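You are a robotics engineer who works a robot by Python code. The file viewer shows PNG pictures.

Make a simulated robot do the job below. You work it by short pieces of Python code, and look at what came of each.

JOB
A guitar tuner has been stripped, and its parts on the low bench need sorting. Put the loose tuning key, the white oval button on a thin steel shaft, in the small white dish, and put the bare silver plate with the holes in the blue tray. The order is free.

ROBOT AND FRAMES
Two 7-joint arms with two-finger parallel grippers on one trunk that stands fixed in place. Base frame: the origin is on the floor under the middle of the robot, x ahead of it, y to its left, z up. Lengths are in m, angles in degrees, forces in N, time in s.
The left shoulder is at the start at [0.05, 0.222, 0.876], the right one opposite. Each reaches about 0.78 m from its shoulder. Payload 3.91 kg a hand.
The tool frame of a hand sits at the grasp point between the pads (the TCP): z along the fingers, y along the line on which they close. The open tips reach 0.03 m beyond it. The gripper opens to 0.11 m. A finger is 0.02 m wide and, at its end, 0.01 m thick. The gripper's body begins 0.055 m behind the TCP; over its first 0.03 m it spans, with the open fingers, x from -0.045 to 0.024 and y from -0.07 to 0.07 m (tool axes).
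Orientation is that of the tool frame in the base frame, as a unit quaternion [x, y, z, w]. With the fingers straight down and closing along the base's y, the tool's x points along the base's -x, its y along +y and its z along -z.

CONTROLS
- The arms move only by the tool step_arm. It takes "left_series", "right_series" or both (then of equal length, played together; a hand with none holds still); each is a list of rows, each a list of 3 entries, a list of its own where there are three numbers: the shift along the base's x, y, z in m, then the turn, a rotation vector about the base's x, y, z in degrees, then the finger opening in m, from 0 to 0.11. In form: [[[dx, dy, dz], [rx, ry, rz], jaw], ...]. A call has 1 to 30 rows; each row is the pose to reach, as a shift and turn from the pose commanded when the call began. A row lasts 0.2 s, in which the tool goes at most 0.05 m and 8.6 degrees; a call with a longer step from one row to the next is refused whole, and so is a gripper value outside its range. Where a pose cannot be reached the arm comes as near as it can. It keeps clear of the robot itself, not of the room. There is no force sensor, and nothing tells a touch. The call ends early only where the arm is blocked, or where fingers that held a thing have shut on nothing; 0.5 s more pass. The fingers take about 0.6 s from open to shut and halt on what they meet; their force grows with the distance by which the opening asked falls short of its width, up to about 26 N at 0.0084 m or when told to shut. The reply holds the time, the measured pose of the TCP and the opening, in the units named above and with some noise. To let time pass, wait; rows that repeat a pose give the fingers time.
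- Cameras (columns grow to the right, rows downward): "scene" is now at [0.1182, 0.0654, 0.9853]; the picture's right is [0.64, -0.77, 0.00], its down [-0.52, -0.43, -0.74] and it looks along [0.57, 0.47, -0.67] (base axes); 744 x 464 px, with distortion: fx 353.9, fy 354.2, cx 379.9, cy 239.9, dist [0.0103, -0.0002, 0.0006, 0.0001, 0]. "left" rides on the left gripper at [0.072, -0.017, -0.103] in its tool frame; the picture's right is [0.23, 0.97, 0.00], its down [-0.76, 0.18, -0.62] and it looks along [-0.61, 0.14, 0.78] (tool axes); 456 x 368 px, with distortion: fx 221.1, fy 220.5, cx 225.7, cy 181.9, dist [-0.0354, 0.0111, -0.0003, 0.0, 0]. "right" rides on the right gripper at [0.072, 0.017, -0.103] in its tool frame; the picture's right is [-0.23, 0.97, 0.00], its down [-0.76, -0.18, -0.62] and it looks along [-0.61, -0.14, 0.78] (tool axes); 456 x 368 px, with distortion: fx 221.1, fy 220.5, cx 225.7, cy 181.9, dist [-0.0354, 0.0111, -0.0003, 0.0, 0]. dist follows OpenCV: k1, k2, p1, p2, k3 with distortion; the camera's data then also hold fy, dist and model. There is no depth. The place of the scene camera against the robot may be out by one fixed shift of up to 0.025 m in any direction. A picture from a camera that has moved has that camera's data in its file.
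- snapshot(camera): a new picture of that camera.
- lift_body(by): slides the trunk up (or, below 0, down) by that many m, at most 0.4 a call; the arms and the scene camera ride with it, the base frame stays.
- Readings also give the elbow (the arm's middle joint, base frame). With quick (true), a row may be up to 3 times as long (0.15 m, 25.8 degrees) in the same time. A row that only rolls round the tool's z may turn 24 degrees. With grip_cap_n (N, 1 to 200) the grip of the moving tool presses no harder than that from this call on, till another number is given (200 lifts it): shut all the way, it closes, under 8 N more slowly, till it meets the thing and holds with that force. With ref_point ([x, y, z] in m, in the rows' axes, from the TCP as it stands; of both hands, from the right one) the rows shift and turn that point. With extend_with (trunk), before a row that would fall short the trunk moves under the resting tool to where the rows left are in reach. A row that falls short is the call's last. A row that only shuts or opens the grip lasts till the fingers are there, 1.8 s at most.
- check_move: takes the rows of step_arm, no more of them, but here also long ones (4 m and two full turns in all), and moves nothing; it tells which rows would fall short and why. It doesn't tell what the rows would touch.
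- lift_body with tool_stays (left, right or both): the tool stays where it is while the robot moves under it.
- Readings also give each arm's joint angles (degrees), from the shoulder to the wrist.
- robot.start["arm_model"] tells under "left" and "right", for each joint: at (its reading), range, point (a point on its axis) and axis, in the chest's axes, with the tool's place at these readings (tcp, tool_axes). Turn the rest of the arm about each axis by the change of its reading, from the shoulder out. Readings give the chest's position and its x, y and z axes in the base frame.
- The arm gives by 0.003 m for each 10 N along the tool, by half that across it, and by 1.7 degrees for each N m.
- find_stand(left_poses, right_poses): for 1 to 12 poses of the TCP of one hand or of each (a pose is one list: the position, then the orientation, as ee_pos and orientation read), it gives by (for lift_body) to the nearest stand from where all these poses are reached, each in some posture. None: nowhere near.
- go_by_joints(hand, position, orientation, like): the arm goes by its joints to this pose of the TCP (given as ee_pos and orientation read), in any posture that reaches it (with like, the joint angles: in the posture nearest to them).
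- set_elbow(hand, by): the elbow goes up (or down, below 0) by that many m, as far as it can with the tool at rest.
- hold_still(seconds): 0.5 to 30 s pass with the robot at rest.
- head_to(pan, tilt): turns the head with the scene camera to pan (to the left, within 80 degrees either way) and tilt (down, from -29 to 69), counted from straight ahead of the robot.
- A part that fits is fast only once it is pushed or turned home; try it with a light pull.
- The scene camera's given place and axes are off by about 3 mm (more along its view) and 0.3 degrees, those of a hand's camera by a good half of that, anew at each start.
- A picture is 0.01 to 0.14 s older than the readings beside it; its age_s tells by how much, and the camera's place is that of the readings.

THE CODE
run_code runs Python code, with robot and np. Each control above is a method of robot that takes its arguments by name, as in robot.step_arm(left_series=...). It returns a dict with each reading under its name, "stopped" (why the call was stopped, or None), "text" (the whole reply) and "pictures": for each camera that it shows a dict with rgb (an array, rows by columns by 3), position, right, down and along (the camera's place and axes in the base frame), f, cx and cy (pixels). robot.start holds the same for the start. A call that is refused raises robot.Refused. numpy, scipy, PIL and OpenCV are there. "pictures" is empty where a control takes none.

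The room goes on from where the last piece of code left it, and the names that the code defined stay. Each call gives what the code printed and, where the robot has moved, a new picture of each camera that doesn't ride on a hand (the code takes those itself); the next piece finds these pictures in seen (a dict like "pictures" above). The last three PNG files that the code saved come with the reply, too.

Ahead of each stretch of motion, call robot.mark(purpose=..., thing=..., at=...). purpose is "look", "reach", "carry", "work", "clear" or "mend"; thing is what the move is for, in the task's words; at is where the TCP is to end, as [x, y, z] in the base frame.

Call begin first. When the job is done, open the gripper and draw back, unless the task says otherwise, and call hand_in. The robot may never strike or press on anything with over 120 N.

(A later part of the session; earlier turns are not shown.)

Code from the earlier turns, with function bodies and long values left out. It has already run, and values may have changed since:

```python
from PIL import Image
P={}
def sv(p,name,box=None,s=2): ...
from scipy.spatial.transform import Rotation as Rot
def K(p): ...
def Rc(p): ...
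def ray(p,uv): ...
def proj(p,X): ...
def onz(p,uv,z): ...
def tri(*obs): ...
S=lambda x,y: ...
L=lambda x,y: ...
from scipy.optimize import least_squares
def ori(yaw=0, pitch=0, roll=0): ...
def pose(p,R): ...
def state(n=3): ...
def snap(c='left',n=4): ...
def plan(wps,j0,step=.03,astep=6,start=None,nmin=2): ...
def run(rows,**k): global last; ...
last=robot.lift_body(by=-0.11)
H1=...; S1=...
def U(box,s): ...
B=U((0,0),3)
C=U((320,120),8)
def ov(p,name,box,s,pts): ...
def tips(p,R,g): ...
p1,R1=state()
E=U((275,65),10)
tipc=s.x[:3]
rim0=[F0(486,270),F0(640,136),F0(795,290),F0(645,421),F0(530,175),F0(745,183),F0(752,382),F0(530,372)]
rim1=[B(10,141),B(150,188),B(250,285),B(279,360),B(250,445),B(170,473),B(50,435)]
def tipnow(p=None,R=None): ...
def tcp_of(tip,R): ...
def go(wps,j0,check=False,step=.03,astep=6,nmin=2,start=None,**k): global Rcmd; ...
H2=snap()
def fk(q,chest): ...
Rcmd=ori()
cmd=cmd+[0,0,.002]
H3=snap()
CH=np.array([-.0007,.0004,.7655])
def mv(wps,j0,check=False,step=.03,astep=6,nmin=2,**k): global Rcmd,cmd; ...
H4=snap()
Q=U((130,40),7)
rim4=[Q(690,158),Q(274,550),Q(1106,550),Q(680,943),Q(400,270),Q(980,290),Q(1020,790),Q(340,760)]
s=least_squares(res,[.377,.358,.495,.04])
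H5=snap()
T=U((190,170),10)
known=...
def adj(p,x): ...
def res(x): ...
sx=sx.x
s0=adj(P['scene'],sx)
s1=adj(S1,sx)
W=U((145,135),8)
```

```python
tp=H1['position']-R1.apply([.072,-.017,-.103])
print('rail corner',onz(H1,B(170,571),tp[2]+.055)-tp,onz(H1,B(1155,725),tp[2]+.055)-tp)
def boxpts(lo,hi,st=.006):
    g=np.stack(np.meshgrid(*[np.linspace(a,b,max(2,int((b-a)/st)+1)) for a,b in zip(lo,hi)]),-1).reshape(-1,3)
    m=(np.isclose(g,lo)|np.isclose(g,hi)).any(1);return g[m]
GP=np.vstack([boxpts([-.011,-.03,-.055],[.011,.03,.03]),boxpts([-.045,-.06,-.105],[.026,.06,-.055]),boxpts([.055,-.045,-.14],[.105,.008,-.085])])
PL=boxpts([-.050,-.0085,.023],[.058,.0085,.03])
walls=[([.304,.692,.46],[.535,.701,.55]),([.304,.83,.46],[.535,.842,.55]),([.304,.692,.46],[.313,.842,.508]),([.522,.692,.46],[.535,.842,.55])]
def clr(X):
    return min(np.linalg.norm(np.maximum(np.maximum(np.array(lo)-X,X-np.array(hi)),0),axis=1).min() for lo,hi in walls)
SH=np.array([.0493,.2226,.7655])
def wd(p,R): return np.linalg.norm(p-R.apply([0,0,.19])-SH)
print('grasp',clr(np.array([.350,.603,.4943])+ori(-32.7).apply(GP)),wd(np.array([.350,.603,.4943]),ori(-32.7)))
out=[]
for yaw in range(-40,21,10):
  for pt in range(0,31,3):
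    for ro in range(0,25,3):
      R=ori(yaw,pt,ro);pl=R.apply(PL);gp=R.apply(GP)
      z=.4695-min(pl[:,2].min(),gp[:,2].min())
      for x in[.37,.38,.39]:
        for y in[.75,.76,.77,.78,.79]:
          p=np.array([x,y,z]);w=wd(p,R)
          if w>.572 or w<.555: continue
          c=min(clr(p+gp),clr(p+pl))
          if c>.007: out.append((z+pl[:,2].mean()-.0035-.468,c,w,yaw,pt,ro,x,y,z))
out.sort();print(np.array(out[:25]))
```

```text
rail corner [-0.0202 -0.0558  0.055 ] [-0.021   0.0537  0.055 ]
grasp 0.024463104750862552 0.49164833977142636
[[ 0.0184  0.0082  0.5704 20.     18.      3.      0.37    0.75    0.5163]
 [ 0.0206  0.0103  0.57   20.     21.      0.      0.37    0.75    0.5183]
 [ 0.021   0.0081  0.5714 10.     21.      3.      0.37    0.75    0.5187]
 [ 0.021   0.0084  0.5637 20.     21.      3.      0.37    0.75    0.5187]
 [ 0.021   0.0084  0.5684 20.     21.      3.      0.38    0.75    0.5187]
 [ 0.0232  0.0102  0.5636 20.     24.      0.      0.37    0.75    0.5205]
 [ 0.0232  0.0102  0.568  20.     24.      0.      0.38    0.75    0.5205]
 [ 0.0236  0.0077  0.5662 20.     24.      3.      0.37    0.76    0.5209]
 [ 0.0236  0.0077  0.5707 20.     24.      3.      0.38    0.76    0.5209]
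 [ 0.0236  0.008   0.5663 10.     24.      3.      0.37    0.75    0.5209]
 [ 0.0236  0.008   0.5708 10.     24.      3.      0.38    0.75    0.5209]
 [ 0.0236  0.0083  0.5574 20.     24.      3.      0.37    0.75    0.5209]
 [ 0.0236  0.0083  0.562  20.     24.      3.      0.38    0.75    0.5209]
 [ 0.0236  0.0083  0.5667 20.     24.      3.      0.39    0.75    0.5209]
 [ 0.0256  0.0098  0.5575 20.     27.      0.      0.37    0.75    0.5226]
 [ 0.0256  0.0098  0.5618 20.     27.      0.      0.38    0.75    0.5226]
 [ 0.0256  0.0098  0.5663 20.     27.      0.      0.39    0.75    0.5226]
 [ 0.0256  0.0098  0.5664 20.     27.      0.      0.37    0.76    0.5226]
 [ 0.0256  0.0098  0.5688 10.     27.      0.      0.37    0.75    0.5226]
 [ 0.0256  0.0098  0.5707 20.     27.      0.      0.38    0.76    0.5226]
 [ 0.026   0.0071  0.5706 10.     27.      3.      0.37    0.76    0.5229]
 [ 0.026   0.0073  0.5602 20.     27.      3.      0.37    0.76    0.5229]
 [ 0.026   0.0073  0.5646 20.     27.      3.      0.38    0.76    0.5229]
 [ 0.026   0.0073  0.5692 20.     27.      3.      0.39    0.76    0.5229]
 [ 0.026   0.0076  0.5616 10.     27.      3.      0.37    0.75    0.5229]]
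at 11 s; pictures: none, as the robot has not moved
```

```python
for tg in [0,8]:
  PLw=boxpts([-.058,-.0085,0],[.050,.0085,.007]);Rg=ori(0,tg)
  PLt=Rg.inv().apply(PLw-[0,0,.01*np.sin(np.radians(tg))])+[0,0,.03]
  out=[]
  for yaw in range(20,71,10):
    for pt in range(10,29,2):
     for ro in [0,3,6]:
      R=ori(yaw,pt,ro);pl=R.apply(PLt);gp=R.apply(GP)
      z=.4695-min(pl[:,2].min(),gp[:,2].min())
      for x in[.345,.355,.365,.375]:
        for y in[.745,.755,.765,.775]:
          p=np.array([x,y,z]);w=wd(p,R)
          if w>.574 or w<.555: continue
          c=min(clr(p+gp),clr(p+pl))
          if c>.007: out.append((z+pl[:,2].mean()-.0035-.468,clr(p+gp),clr(p+pl),w,yaw,pt,ro,x,y,z))
  out.sort();print(tg);print(np.array(out[:12]))
sv(H2,'b.png',(285,80,456,205),8)
```

```text
0
[[ 0.0162  0.01    0.0087  0.5739 40.     16.      0.      0.365   0.755
   0.5143]
 [ 0.0162  0.01    0.0107  0.5715 50.     16.      0.      0.365   0.755
   0.5143]
 [ 0.0167  0.0075  0.008   0.5658 60.     16.      3.      0.355   0.755
   0.5147]
 [ 0.0167  0.0075  0.008   0.5709 60.     16.      3.      0.365   0.755
   0.5147]
 [ 0.0167  0.0078  0.012   0.5699 50.     16.      3.      0.365   0.755
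   0.5147]
 [ 0.0167  0.008   0.0074  0.5706 40.     16.      3.      0.365   0.755
   0.5147]
 [ 0.018   0.007   0.0126  0.5687 30.     18.      0.      0.375   0.745
   0.516 ]
 [ 0.018   0.0102  0.0081  0.5595 60.     18.      0.      0.355   0.755
   0.516 ]
 [ 0.018   0.0102  0.0081  0.5645 60.     18.      0.      0.365   0.755
   0.516 ]
 [ 0.018   0.0102  0.0081  0.5696 60.     18.      0.      0.375   0.755
   0.516 ]
 [ 0.018   0.0102  0.0106  0.5681 60.     18.      0.      0.355   0.765
   0.516 ]
 [ 0.018   0.0102  0.0115  0.573  60.     18.      0.      0.365   0.765
   0.516 ]]
8
[]
at 11 s; pictures: b.png
```

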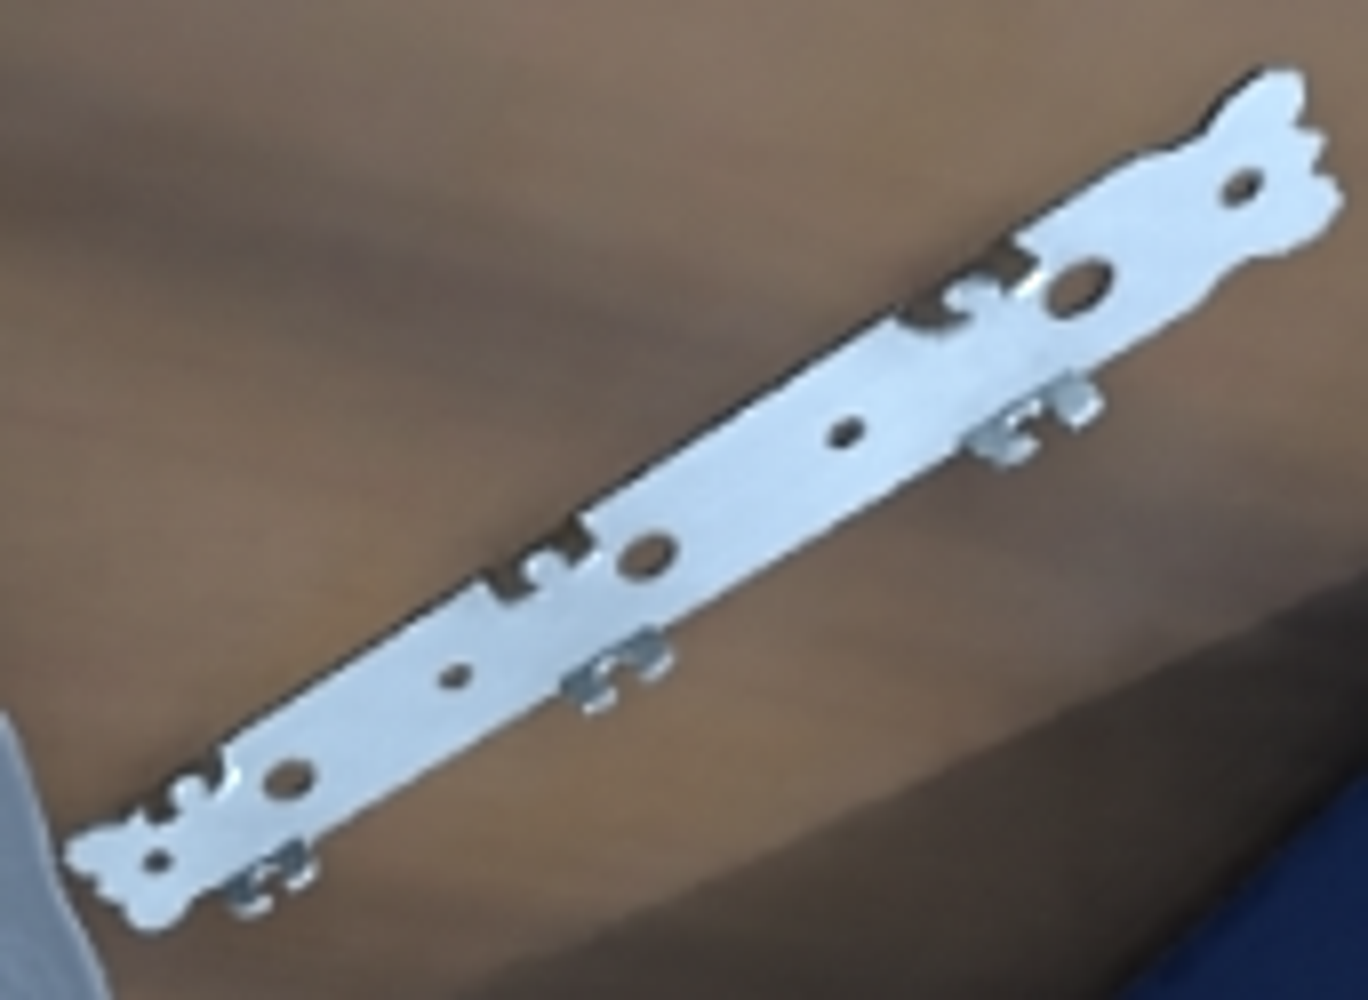

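```python
robot.mark(purpose='reach',thing='bare silver plate with the holes',at=[.350,.603,.4945])
mv([([.3865,.362,.535],ori(),.03),([.378,.42,.572],ori(-9),.034),([.356,.565,.565],ori(-29),.036),([.350,.603,.528],ori(-32.7),.036)],.03,step=.032)
H6=snap();S6=snap('scene');sv(H6,'b.png',(150,20,310,220),6);sv(S6,'a.png',(120,90,400,290),5)
print(tipnow())
```

```text
{'stopped': None, 't': 14.3, 'left_ee_pos': [0.3498, 0.6032, 0.5285], 'left_orientation': [0.284, 0.959, 0.0, 0.002], 'left_finger_gap': 0.0366, 'left_joint angles': [34.8, 87.9, -42.1, 75.6, 90.3, -82.4, -46.0], 'left_elbow': [0.0759, 0.5164, 0.7555], 'chest position': [-0.0007, 0.0005, 0.7659]}
cmd [0.35  0.603 0.528] fk [0.3495 0.6033 0.5265]
[0.3505 0.6032 0.4992]
at 14 s; pictures: scene, b.png, a.png
```

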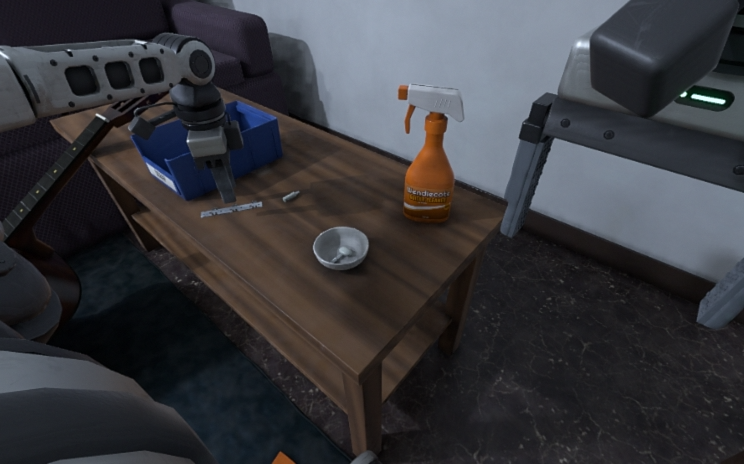

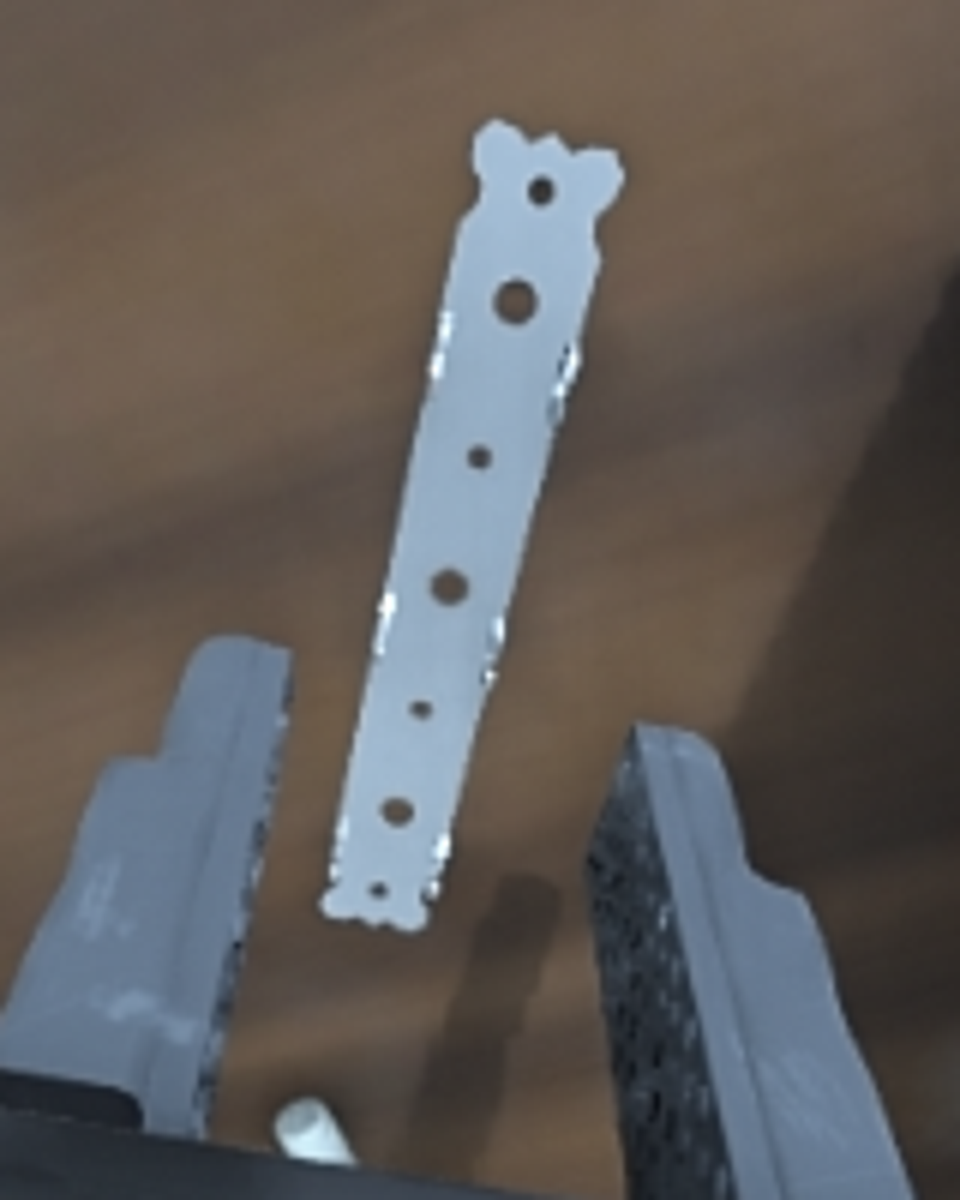

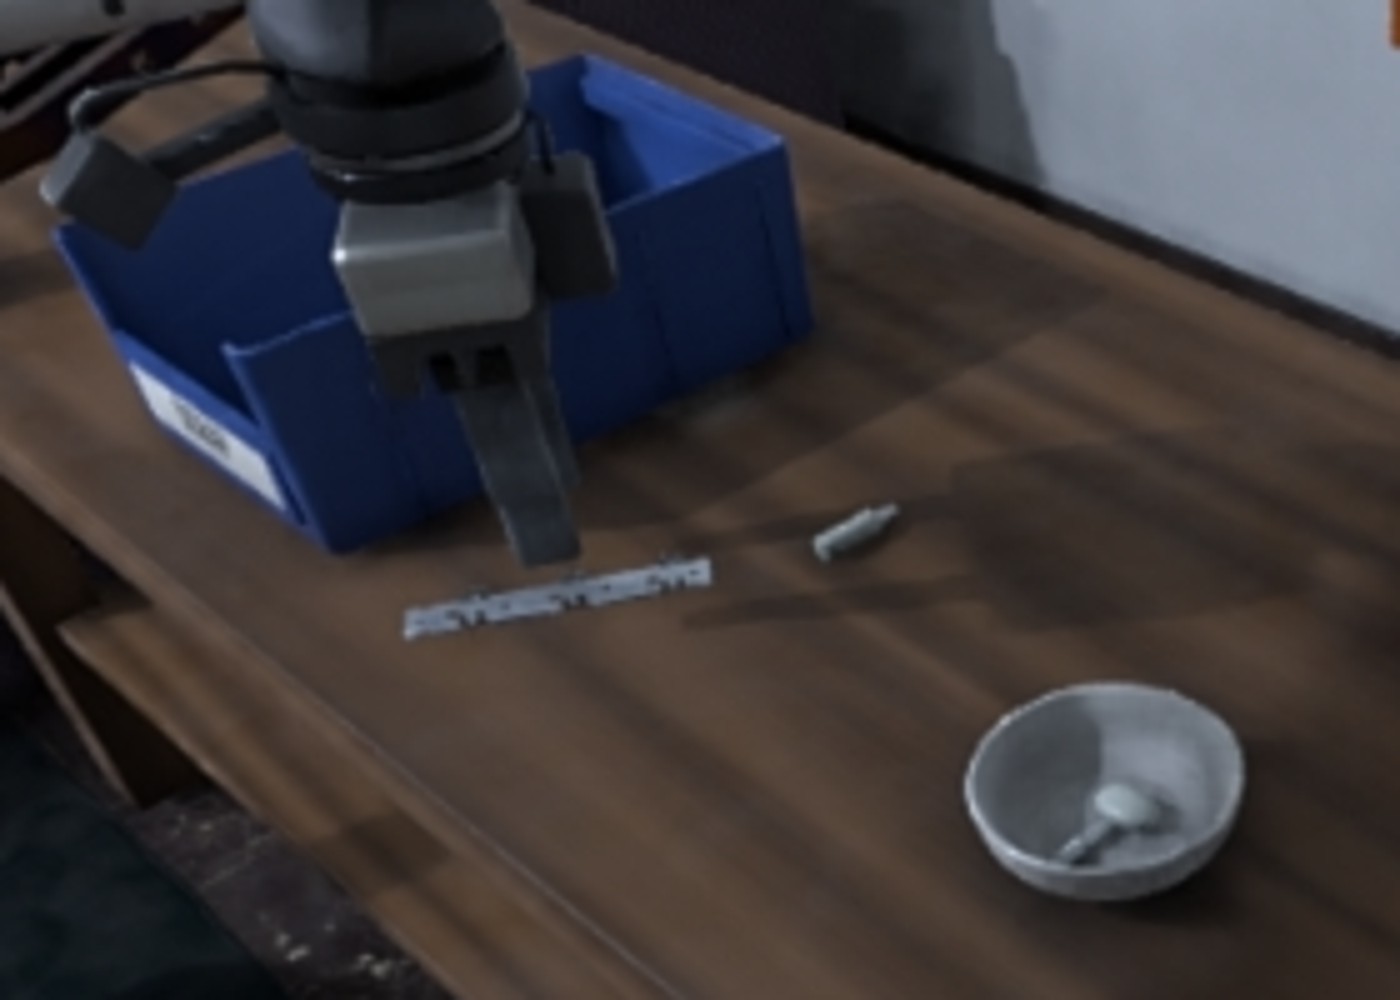

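```python
V=U((150,20),6)
hs=np.array([onz(H6,V(*uv),.466) for uv in[(540,190),(516,302),(480,458),(449,587),(421,709),(397,811),(379,890)]])
loc=Rot.from_euler('z',32.7,degrees=True).apply(hs-tipnow());print(loc)
print(np.degrees(np.polyfit(loc[:,0],loc[:,1],1)[0]))
```

```text
[[-0.0528 -0.0019 -0.0332]
 [-0.0414 -0.0017 -0.0332]
 [-0.0235 -0.0015 -0.0332]
 [-0.0067 -0.0016 -0.0332]
 [ 0.0111 -0.0015 -0.0332]
 [ 0.0278 -0.0014 -0.0332]
 [ 0.0421 -0.0013 -0.0332]]
0.2961565975214457
at 14 s; pictures: none, as the robot has not moved
```

```python
robot.mark(purpose='reach',thing='bare silver plate with the holes',at=[.3484,.6022,.495])
ok=mv([([.3484,.6022,.495],ori(-32.5),.03)],.036,step=.013)
if ok:
    run([[[0,0,0],[0,0,0],0.0]],grip_cap_n=15)
H7=snap();S7=snap('scene');sv(H7,'b.png',(150,20,310,220),6);sv(S7,'a.png',(170,150,300,240),9)
```

```text
{'stopped': None, 't': 15.4, 'left_ee_pos': [0.3484, 0.6021, 0.4944], 'left_orientation': [0.284, 0.959, 0.0, 0.002], 'left_finger_gap': 0.0296, 'left_joint angles': [31.9, 86.7, -44.2, 74.9, 90.6, -77.3, -46.0], 'left_elbow': [0.079, 0.52, 0.7448], 'chest position': [-0.0007, 0.0005, 0.7659]}
cmd [0.3484 0.6022 0.495 ] fk [0.3477 0.6018 0.4942]
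{'stopped': None, 't': 16.6, 'left_ee_pos': [0.3483, 0.6021, 0.4944], 'left_orientation': [0.284, 0.959, 0.0, 0.002], 'left_finger_gap': 0.016, 'left_joint angles': [31.9, 86.7, -44.2, 74.9, 90.6, -77.3, -46.0], 'left_elbow': [0.0777, 0.5189, 0.7482], 'chest position': [-0.0007, 0.0005, 0.7659]}
at 17 s; pictures: scene, b.png, a.png
```

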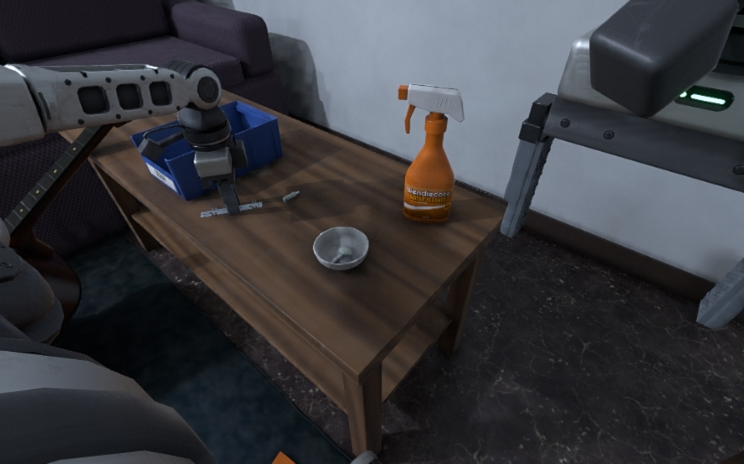

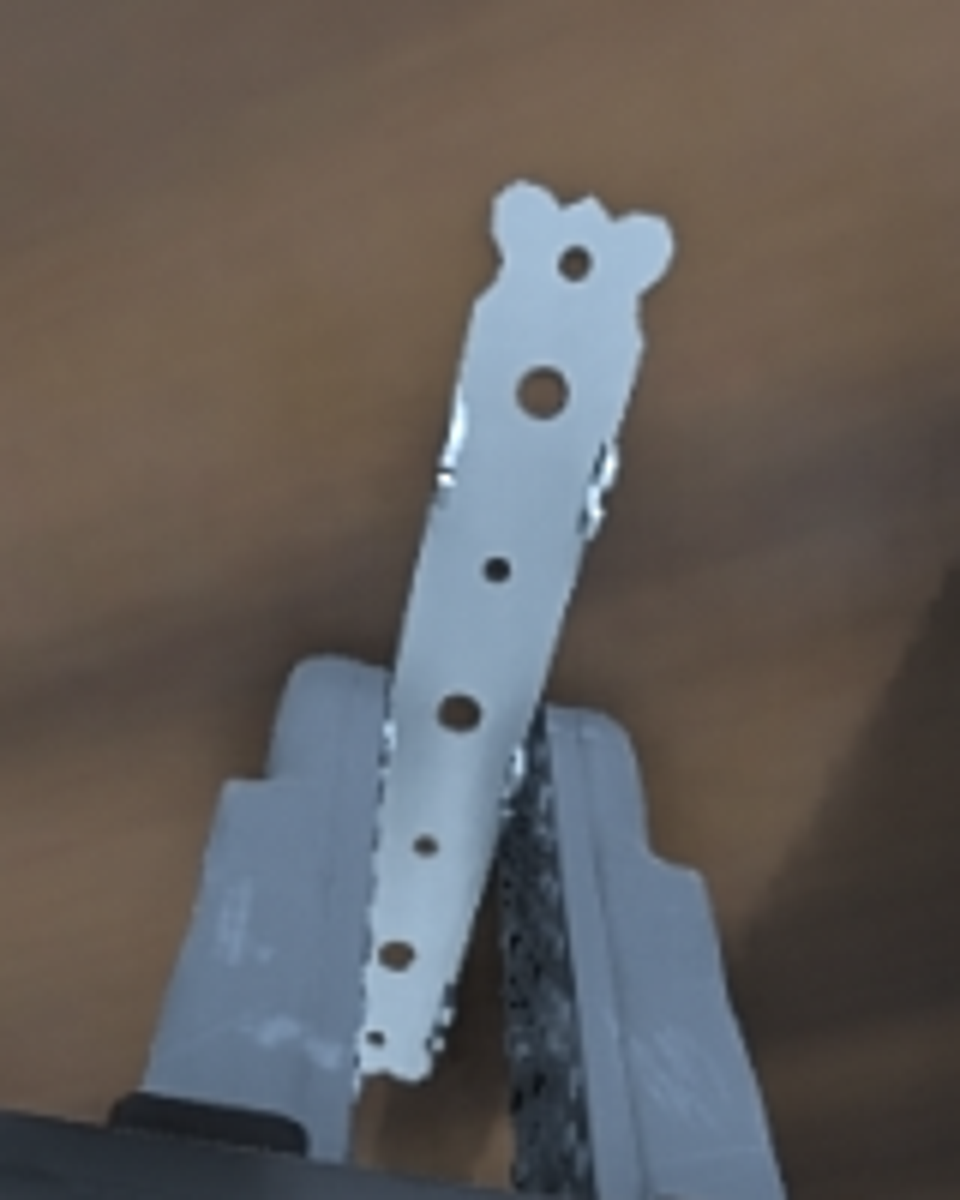

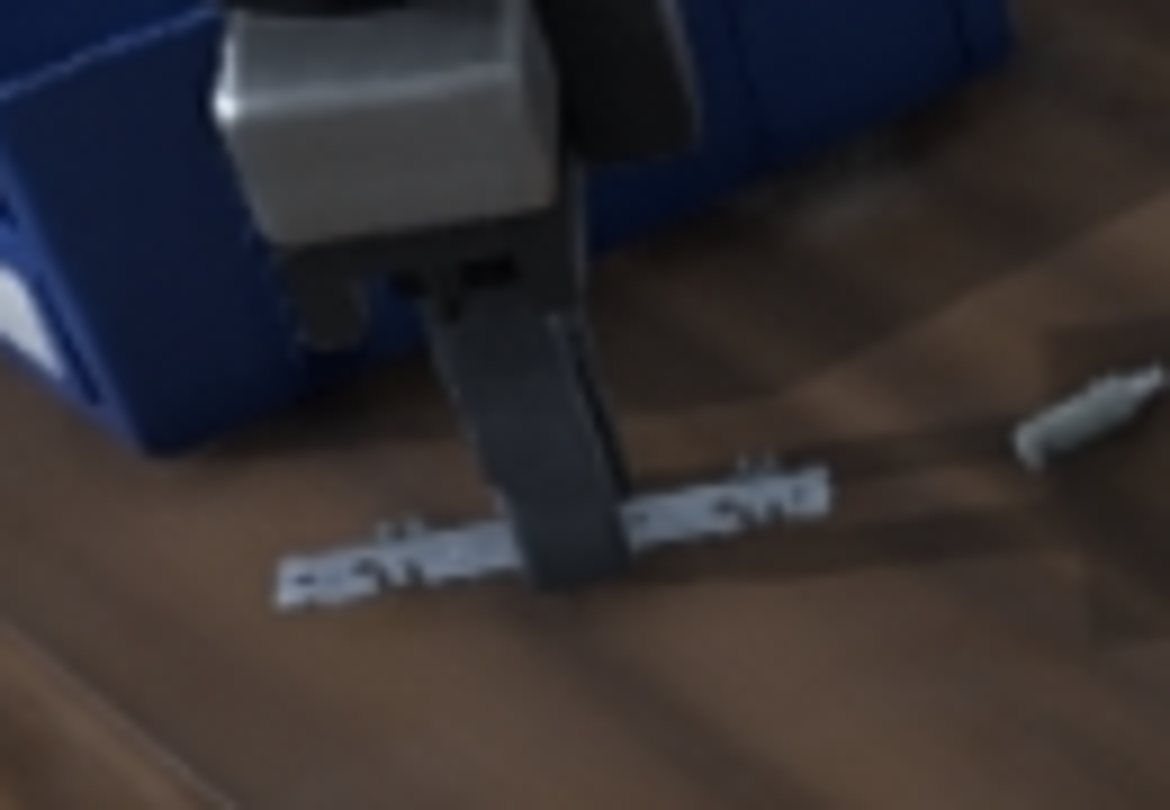

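```python
Rp=ori(42,18,0);pp=np.array([.369,.757,.517])
wps=[([.3484,.6022,.53],ori(-30),0),([.350,.612,.595],ori(-12,4),0),([.358,.68,.63],ori(18,12),0),([.369,.757,.61],Rp,0)]
rows=plan(wps,0,step=.028,astep=6.5,start=(cmd,Rcmd))
cl=[]
for d,v,j in rows:
    p=cmd+d;R=Rot.from_rotvec(v,degrees=True)*Rcmd
    cl.append([*p,clr(p+R.apply(GP)),clr(p+R.apply(PL)),wd(p,R)])
cl=np.array(cl);print(cl)
print('final',clr(pp+Rp.apply(GP)),clr(pp+Rp.apply(PL)),wd(pp,Rp))
c=robot.check_move(left_series=rows+[[list(pp-cmd),rows[-1][1],0]]);print(c['text'])
if cl[:,3:5].min()>.012 and 'every row' in c['text']:
    robot.mark(purpose='carry',thing='bare silver plate to the blue tray',at=pp.tolist())
    mv(wps,0,step=.028,astep=6.5)
    H8=snap();S8=snap('scene');sv(H8,'b.png',None,3);sv(S8,'a.png',(90,40,310,220),6)
```

```text
[[0.3484 0.6022 0.5086 0.0286 0.0519 0.4879]
 [0.3484 0.6022 0.5252 0.0391 0.053  0.4859]
 [0.3485 0.6027 0.5438 0.0542 0.0548 0.4846]
 [0.3489 0.6049 0.565  0.0554 0.0572 0.4848]
 [0.3495 0.6087 0.585  0.0521 0.0596 0.4859]
 [0.3503 0.6138 0.5984 0.0503 0.062  0.4873]
 [0.3514 0.6232 0.609  0.0474 0.0612 0.4915]
 [0.353  0.6369 0.6183 0.045  0.0576 0.4989]
 [0.3548 0.6532 0.6253 0.0452 0.0524 0.5083]
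 [0.3568 0.6702 0.6293 0.0479 0.0468 0.5181]
 [0.3588 0.6862 0.6298 0.0481 0.0409 0.5271]
 [0.361  0.7023 0.628  0.0462 0.035  0.5359]
 [0.3633 0.7183 0.6245 0.0427 0.0303 0.5447]
 [0.3655 0.7333 0.6198 0.0385 0.0247 0.5532]
 [0.3674 0.7464 0.6147 0.039  0.0211 0.561 ]
 [0.369  0.757  0.61   0.0433 0.0233 0.5674]]
final 0.01127366654248474 0.014601392322463602 0.5709177737532127
every row is in reach
{'stopped': 'stopped in row 7 (left hand): the held thing left the tool; the commanded pose is now the measured one', 't': 18.4, 'left_ee_pos': [0.3515, 0.6183, 0.6052], 'left_orientation': [0.058, 0.997, -0.002, 0.047], 'left_finger_gap': 0.0001, 'left_joint angles': [39.2, 92.2, -36.1, 75.1, 92.9, -88.3, -22.8], 'left_elbow': [0.0648, 0.52, 0.7755], 'chest position': [-0.0007, 0.0005, 0.7659]}
cmd [0.369 0.757 0.61 ] fk [0.3508 0.6182 0.6039]
at 18 s; pictures: scene, b.png, a.png
```

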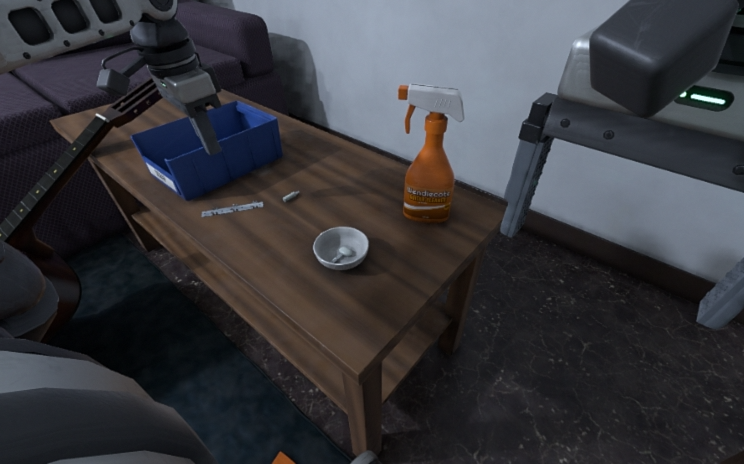

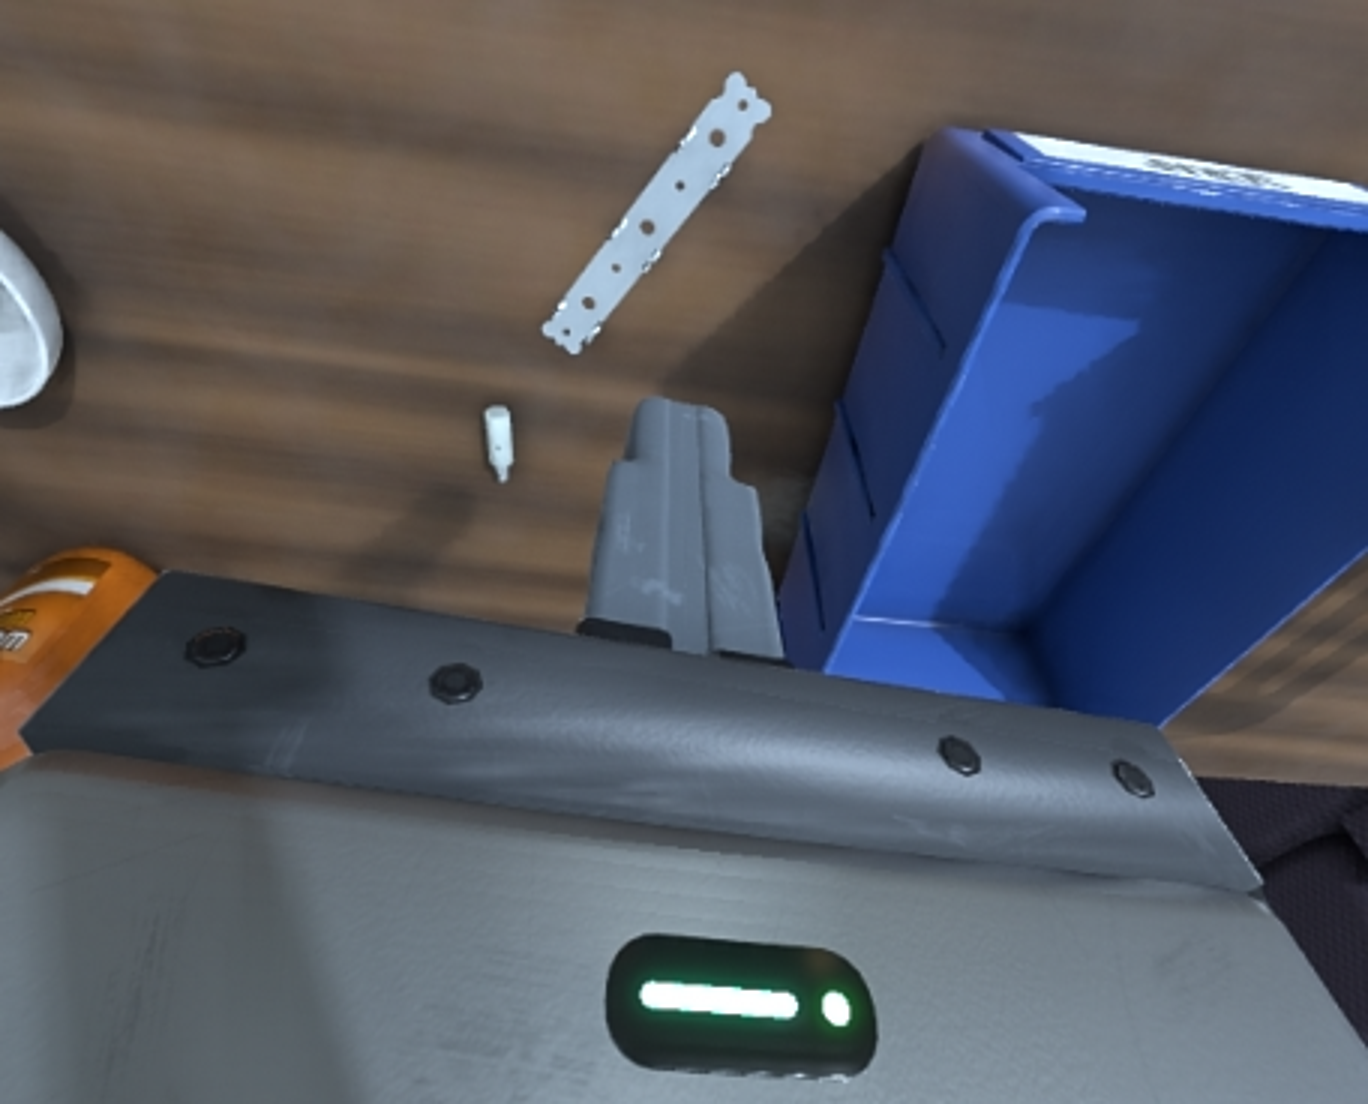

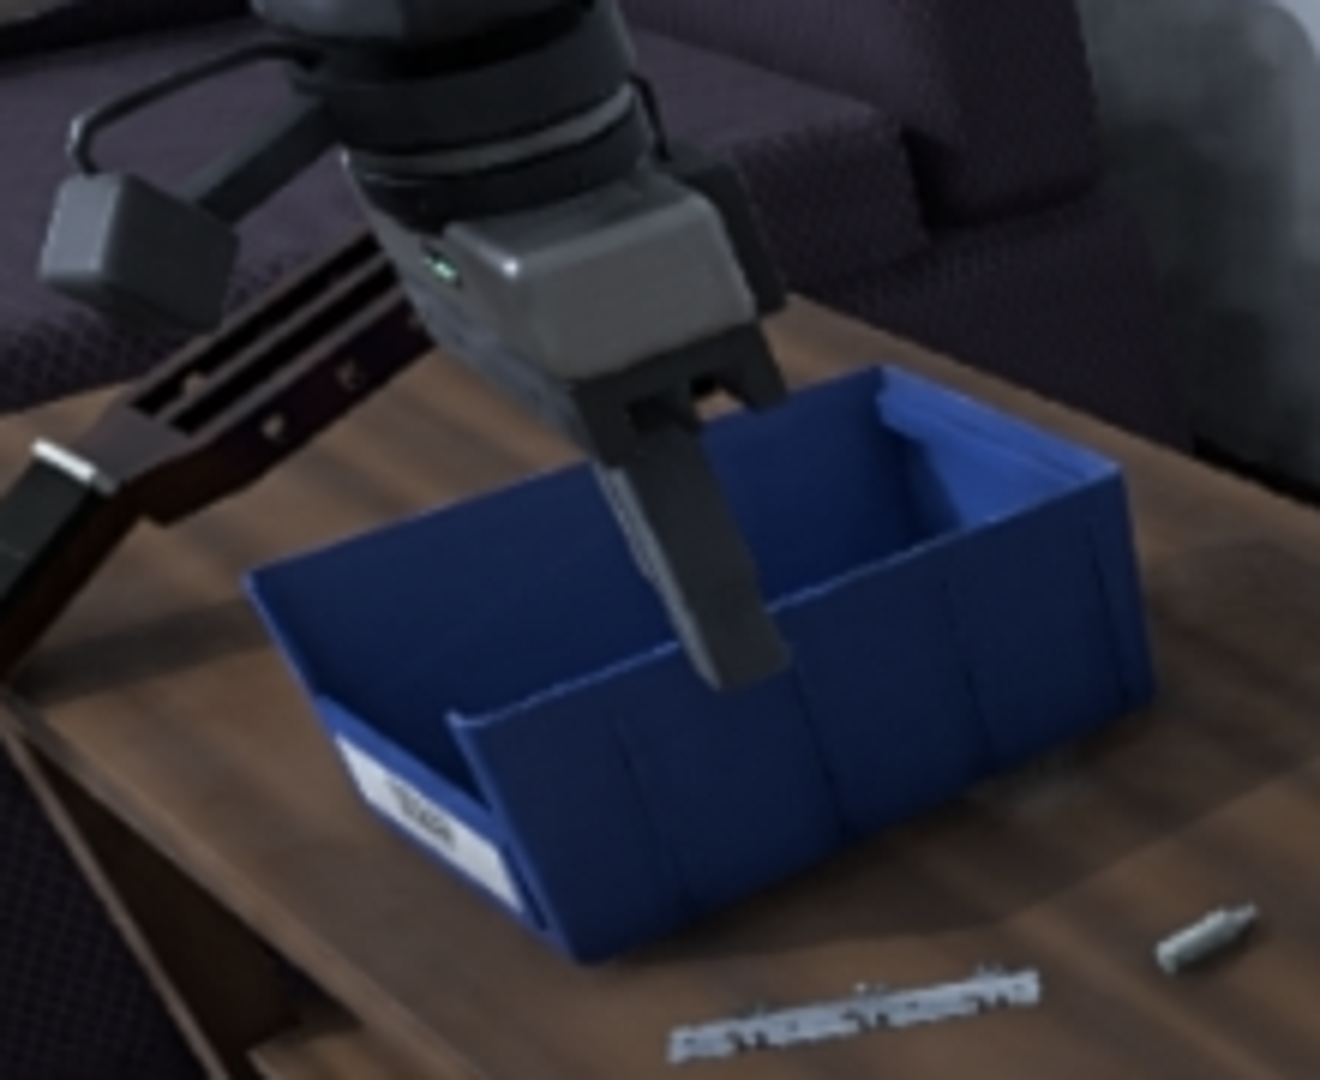

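```python
cmd,Rcmd=fk(last['left_joint angles'],CH);print(cmd,Rcmd.as_quat())
uv8=[B(743,105),B(717,138),B(680,185),B(648,227),B(616,268),B(588,303),B(567,332)]
h8=np.array([onz(H8,uv,.466) for uv in uv8]);print(h8);print(hs)
for h in(hs,h8): d=h[-1]-h[0];print(np.degrees(np.arctan2(d[1],d[0])),np.linalg.norm(d))
print('post',onz(H8,B(503,480),.469),onz(H1,B(728,608),.469))
sv(H7,'a.png',(190,110,270,180),16)
sv(H2,'b.png',(335,135,385,180),24)
im=Image.new('RGB',(1280,1200))
for i,p in enumerate([S6,S7,S8]): im.paste(Image.fromarray(p['rgb']).crop((192,197,272,222)).resize((1280,400),Image.BICUBIC),(0,400*i))
im.save('c.png')
```

```text
[0.3508 0.6182 0.6039] [ 0.0576  0.9972 -0.0018  0.0483]
[[0.307  0.6297 0.466 ]
 [0.3166 0.6233 0.466 ]
 [0.3312 0.6136 0.466 ]
 [0.3454 0.6044 0.466 ]
 [0.3603 0.5945 0.466 ]
 [0.3742 0.5851 0.466 ]
 [0.3864 0.5775 0.466 ]]
[[0.3051 0.6301 0.466 ]
 [0.3148 0.6241 0.466 ]
 [0.3299 0.6146 0.466 ]
 [0.344  0.6055 0.466 ]
 [0.3591 0.596  0.466 ]
 [0.3732 0.587  0.466 ]
 [0.3852 0.5794 0.466 ]]
-32.32637405749673 0.0948467736174042
-33.338128981096645 0.09495069486418099
post [0.4583 0.5496 0.469 ] [0.4603 0.5494 0.469 ]
at 18 s; pictures: a.png, b.png, c.png
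```

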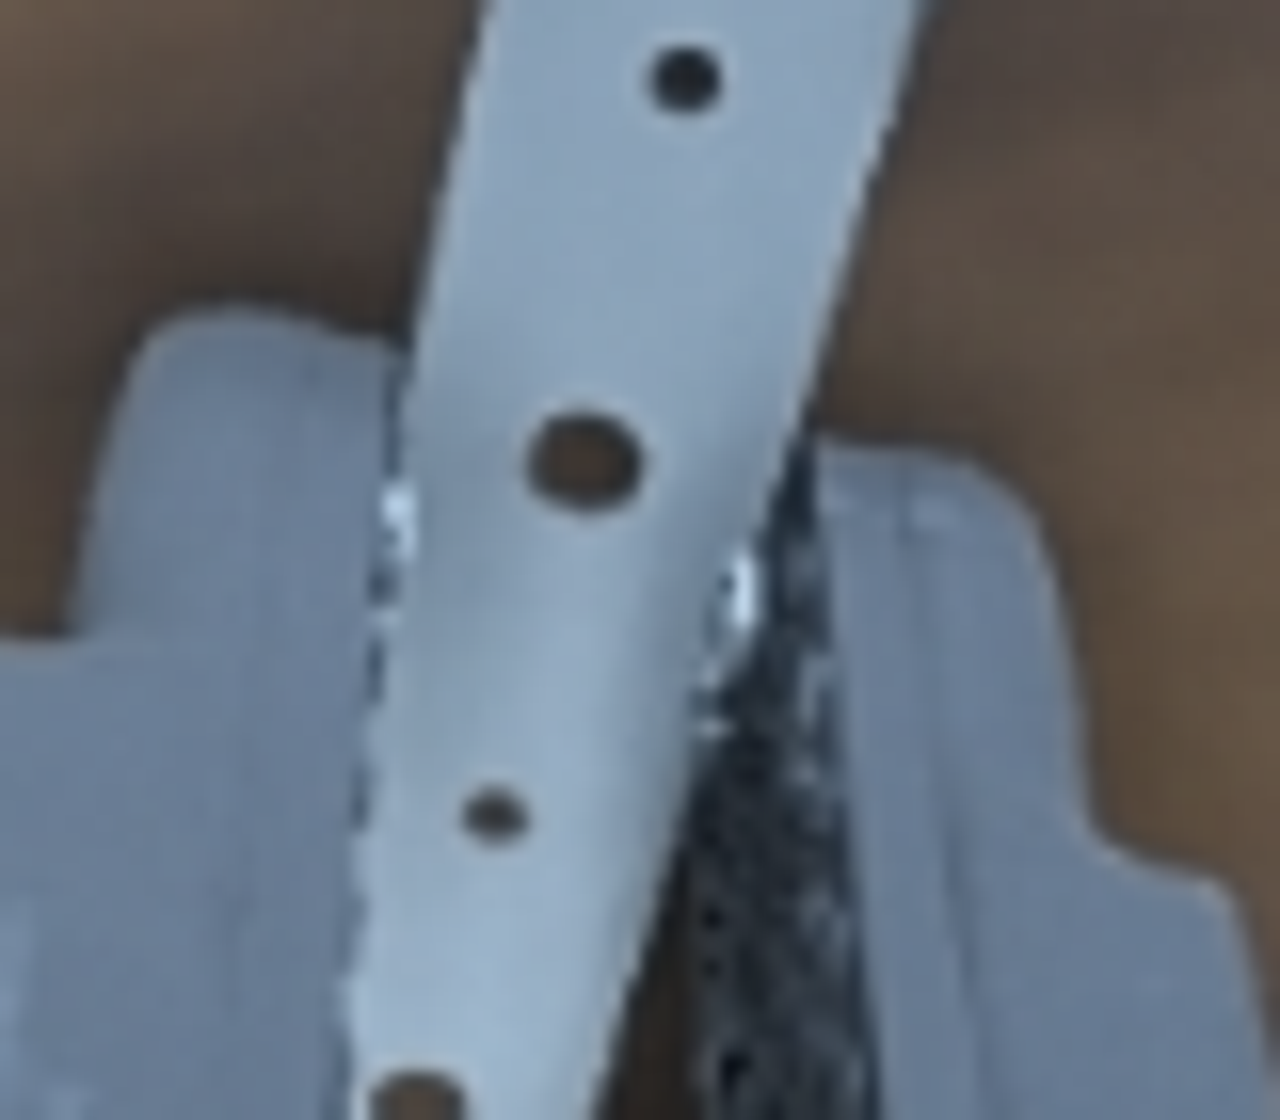

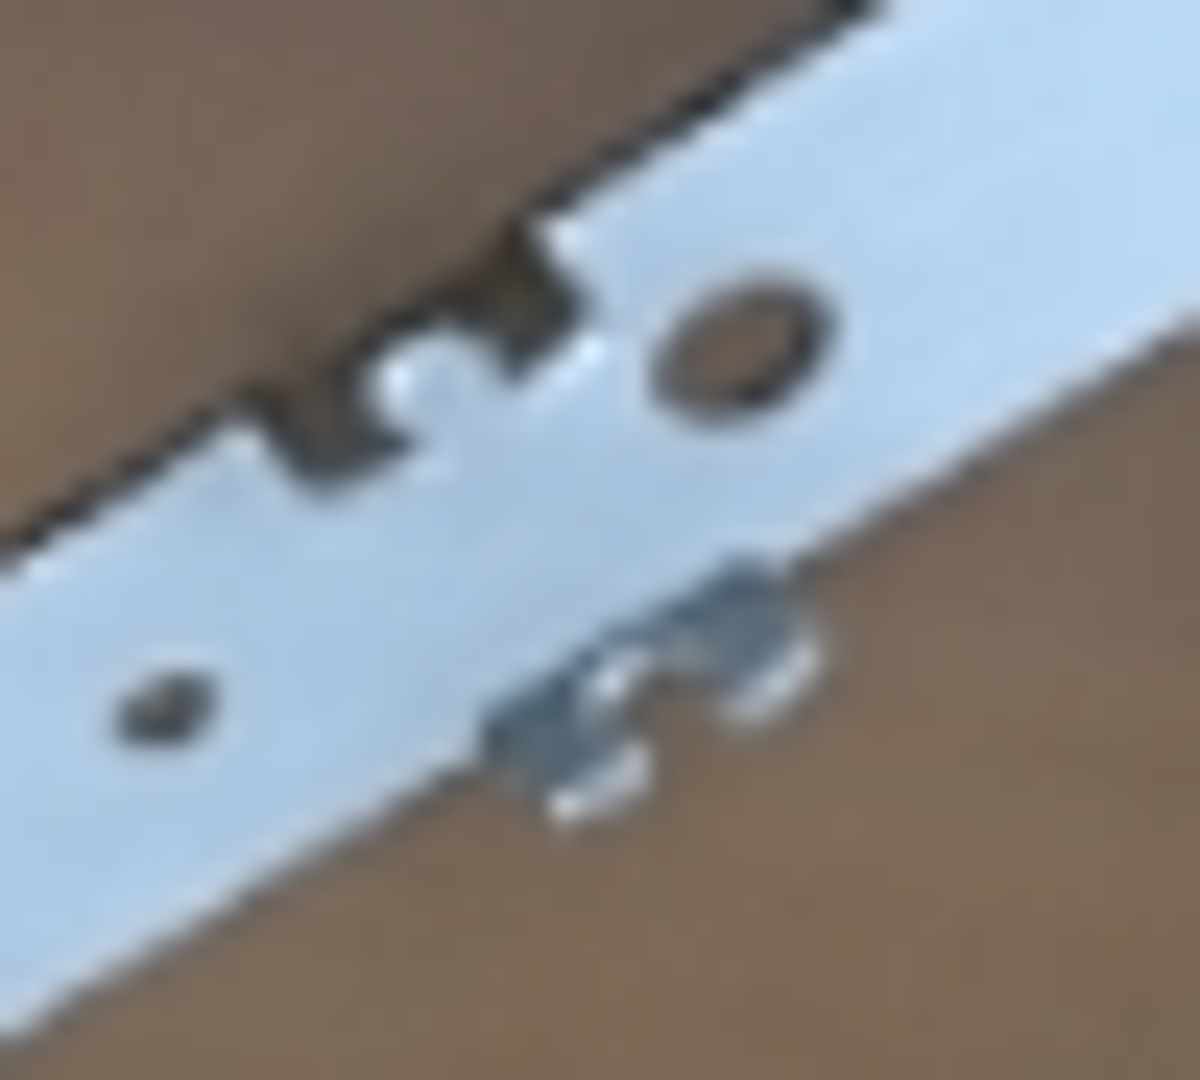

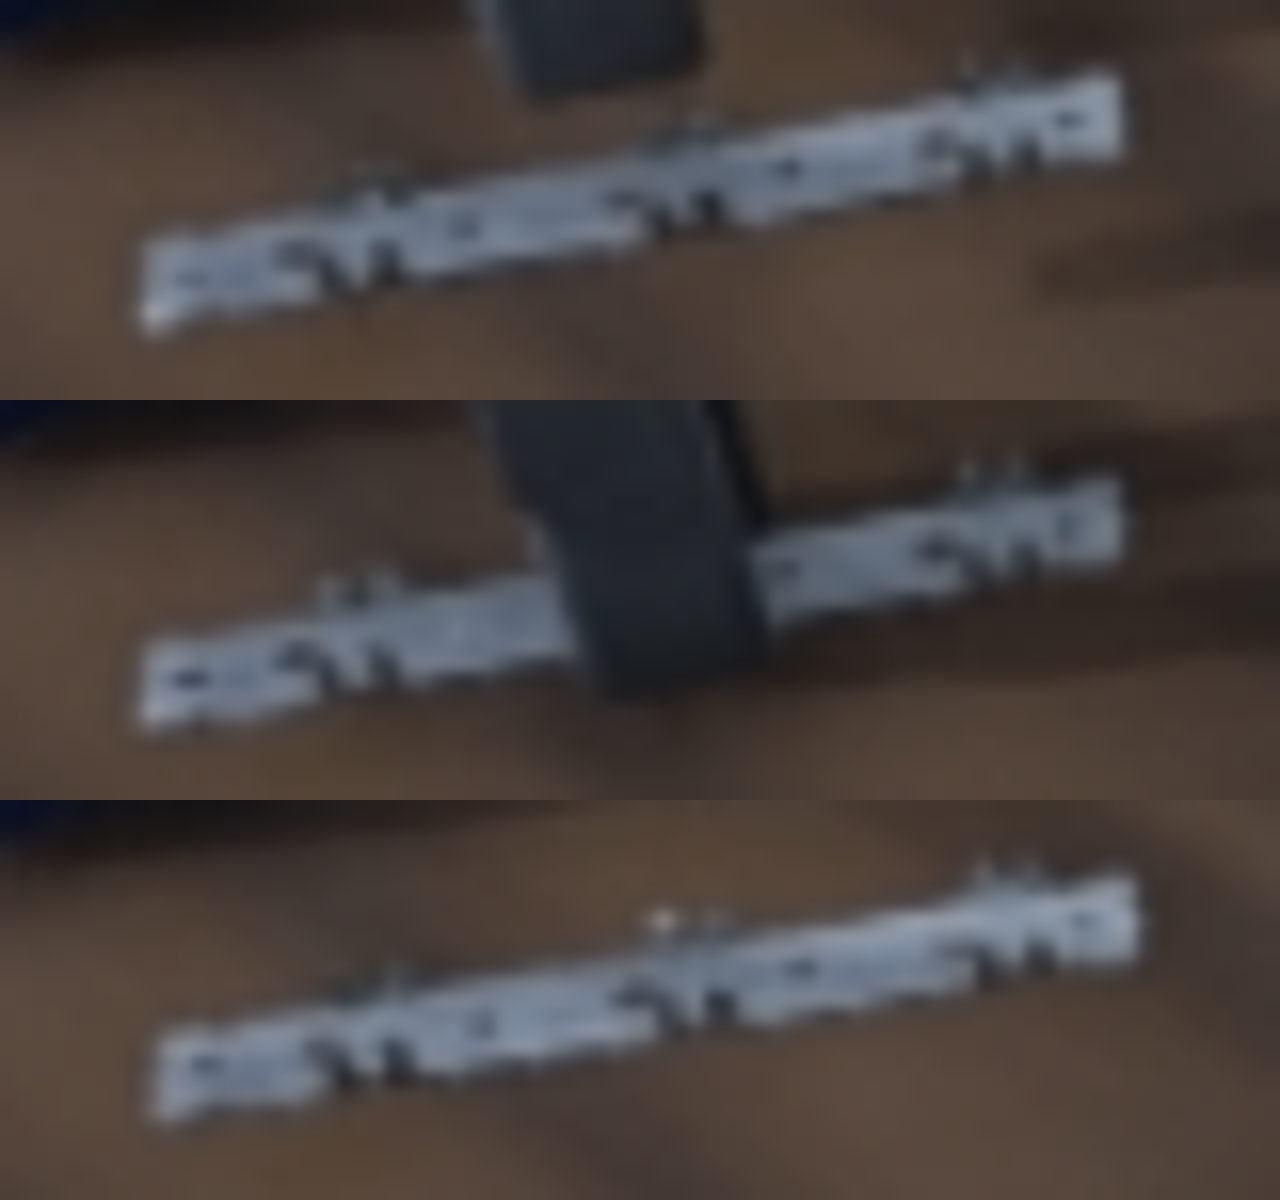

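```python
def cen(p,uv,r):
    g=p['rgb'][...,2].astype(float);uv=np.array(uv,float)
    for _ in range(3):
        yy,xx=np.mgrid[:g.shape[0],:g.shape[1]];d=np.hypot(xx-uv[0],yy-uv[1])
        bg=np.median(g[(d>r)&(d<r+1.5)]);w=np.clip(bg-g-8,0,None)*(d<=r)
        uv=np.array([(w*xx).sum(),(w*yy).sum()])/w.sum()
    return uv
Y=U((285,80),8)
uv2=[Y(1242,187),Y(1079,287),Y(845,433),Y(647,556),Y(455,677),Y(288,779),Y(157,861)]
uv7=[V(574,263),V(542,392),V(497,569),V(459,712),V(426,845),V(397,955),V(376,1038)]
uv6=[V(*uv) for uv in[(540,190),(516,302),(480,458),(449,587),(421,709),(397,811),(379,890)]]
uv1=[E(1117,196),E(980,296),E(779,438),E(604,565),E(429,691),E(274,801),E(150,888)]
rr=[4,5.5,3.5,5,3.3,4.5,2.8]
for n,p,uvs in[('H1',H1,uv1),('H2',H2,uv2),('H3',H3,uv2),('H6',H6,uv6),('H7',H7,uv7)]:
    X=np.array([onz(p,cen(p,uv,r*(.8 if n in('H1','H6') else 1)),p['position'][2]-.132) for uv,r in zip(uvs,rr)])
    d=np.linalg.norm(X-X[0],axis=1);print(n,d*1000,p['position'],p['along'],'depth',.132*.0955/d[-1])
# width and tabs
Z=U((335,135),24);Z7=U((190,110),16)
z=H7['position'][2]-.132
f=lambda X:Rot.from_euler('z',32.5,degrees=True).apply(X-H7['position']-ori(-32.5).apply(tipc))*1000
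for uv in[Z7(440,200),Z7(868,200),Z7(585,463),Z7(820,437)]: print(f(onz(H7,uv,z)))
for a,b in[(Z(565,368),Z7(400,515)),(Z(780,685),Z7(742,590)),(Z(742,350),Z7(585,463))]: X,e=tri((H2,a),(H7,b));print(f(X),e)
```

```text
H1 [ 0.      7.993  20.367  32.1036 44.5272 56.2351 66.3009] [0.2895 0.4912 0.6559] [ 0.6085  0.1356 -0.7819] depth 0.19013322349174286
H2 [ 0.     11.4137 29.3995 46.2605 64.1787 81.0361 95.4594] [0.2927 0.494  0.598 ] [ 0.6078  0.1416 -0.7814] depth 0.13205607212192422
H3 [ 0.     11.4337 29.3741 46.1965 64.1637 81.0185 95.439 ] [0.2927 0.4932 0.5976] [ 0.6079  0.1426 -0.781 ] depth 0.13208443567852493
H6 [ 0.      9.1778 23.524  37.0899 51.5338 65.0387 76.5297] [0.2809 0.6292 0.6296] [ 0.589  -0.2113 -0.78  ] depth 0.16472038983926274
H7 [ 0.     11.4311 29.3272 46.1751 64.0802 81.0367 95.4359] [0.2783 0.6281 0.5978] [ 0.5891 -0.2112 -0.78  ] depth 0.1320886645211247
[-15.4166  -8.3943  -1.5963]
[-19.1686   8.0307  -1.5963]
[-5.4502 -0.2584 -1.5963]
[-8.7661  8.9037 -1.5963]
[-1.1689 -6.3737  1.3257] [np.float64(0.001874144088965331), np.float64(0.0018741440889653753)]
[-1.0974  8.1199  1.6935] [np.float64(0.001851140320915746), np.float64(0.0018511403209156877)]
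[-4.6806  0.2408 -1.6013] [np.float64(0.0008237923910098637), np.float64(0.000823792391010053)]
at 18 s; pictures: none, as the robot has not moved
```

```python
for uv in[B(1110,3),B(1240,47),B(1365,88),B(1365,78),B(1135,1)]: print('H1',onz(H1,uv,.4645))
for uv in[L(315,126),L(500,163),L(700,207),L(900,256),L(1130,318)]: print('L0',onz(P['left'],uv,.4645))
for uv in[(358,374),(250,281),(150,205),(100,165)]: print('S',onz(s1,uv,.463))
for p,R in[([.3185,.6208,.4943],ori(-33)),([.285,.62,.4943],ori(-14)),([.243,.618,.4943],ori(0)),([.241,.618,.487],ori(0,10))]:
    print(clr(np.array(p)+R.apply(GP)),robot.check_move(left_series=[[list(np.array(p)-cmd),list((R*Rcmd.inv()).as_rotvec(degrees=True)),.03]])['text'])
sv(H1,'a.png',(356,0,456,50),12)
sv(S8,'b.png',(40,110,300,330),5)
```

```text
H1 [0.2627 0.584  0.4645]
H1 [0.2627 0.6185 0.4645]
H1 [0.2626 0.6536 0.4645]
H1 [0.261  0.6519 0.4645]
H1 [0.2611 0.5893 0.4645]
L0 [0.2604 0.2119 0.4645]
L0 [0.2557 0.3337 0.4645]
L0 [0.2516 0.4759 0.4645]
L0 [0.2489 0.6355 0.4645]
L0 [0.2488 0.8505 0.4645]
S [0.2634 0.2089 0.463 ]
S [0.2664 0.4292 0.463 ]
S [0.2569 0.7311 0.463 ]
S [0.2535 0.9585 0.463 ]
0.006719151012883784 every row is in reach
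0.014507445231884892 every row is in reach
0.021260291625469316 every row is in reach
0.03151469096355896 every row is in reach
at 18 s; pictures: scene, a.png, b.png
```

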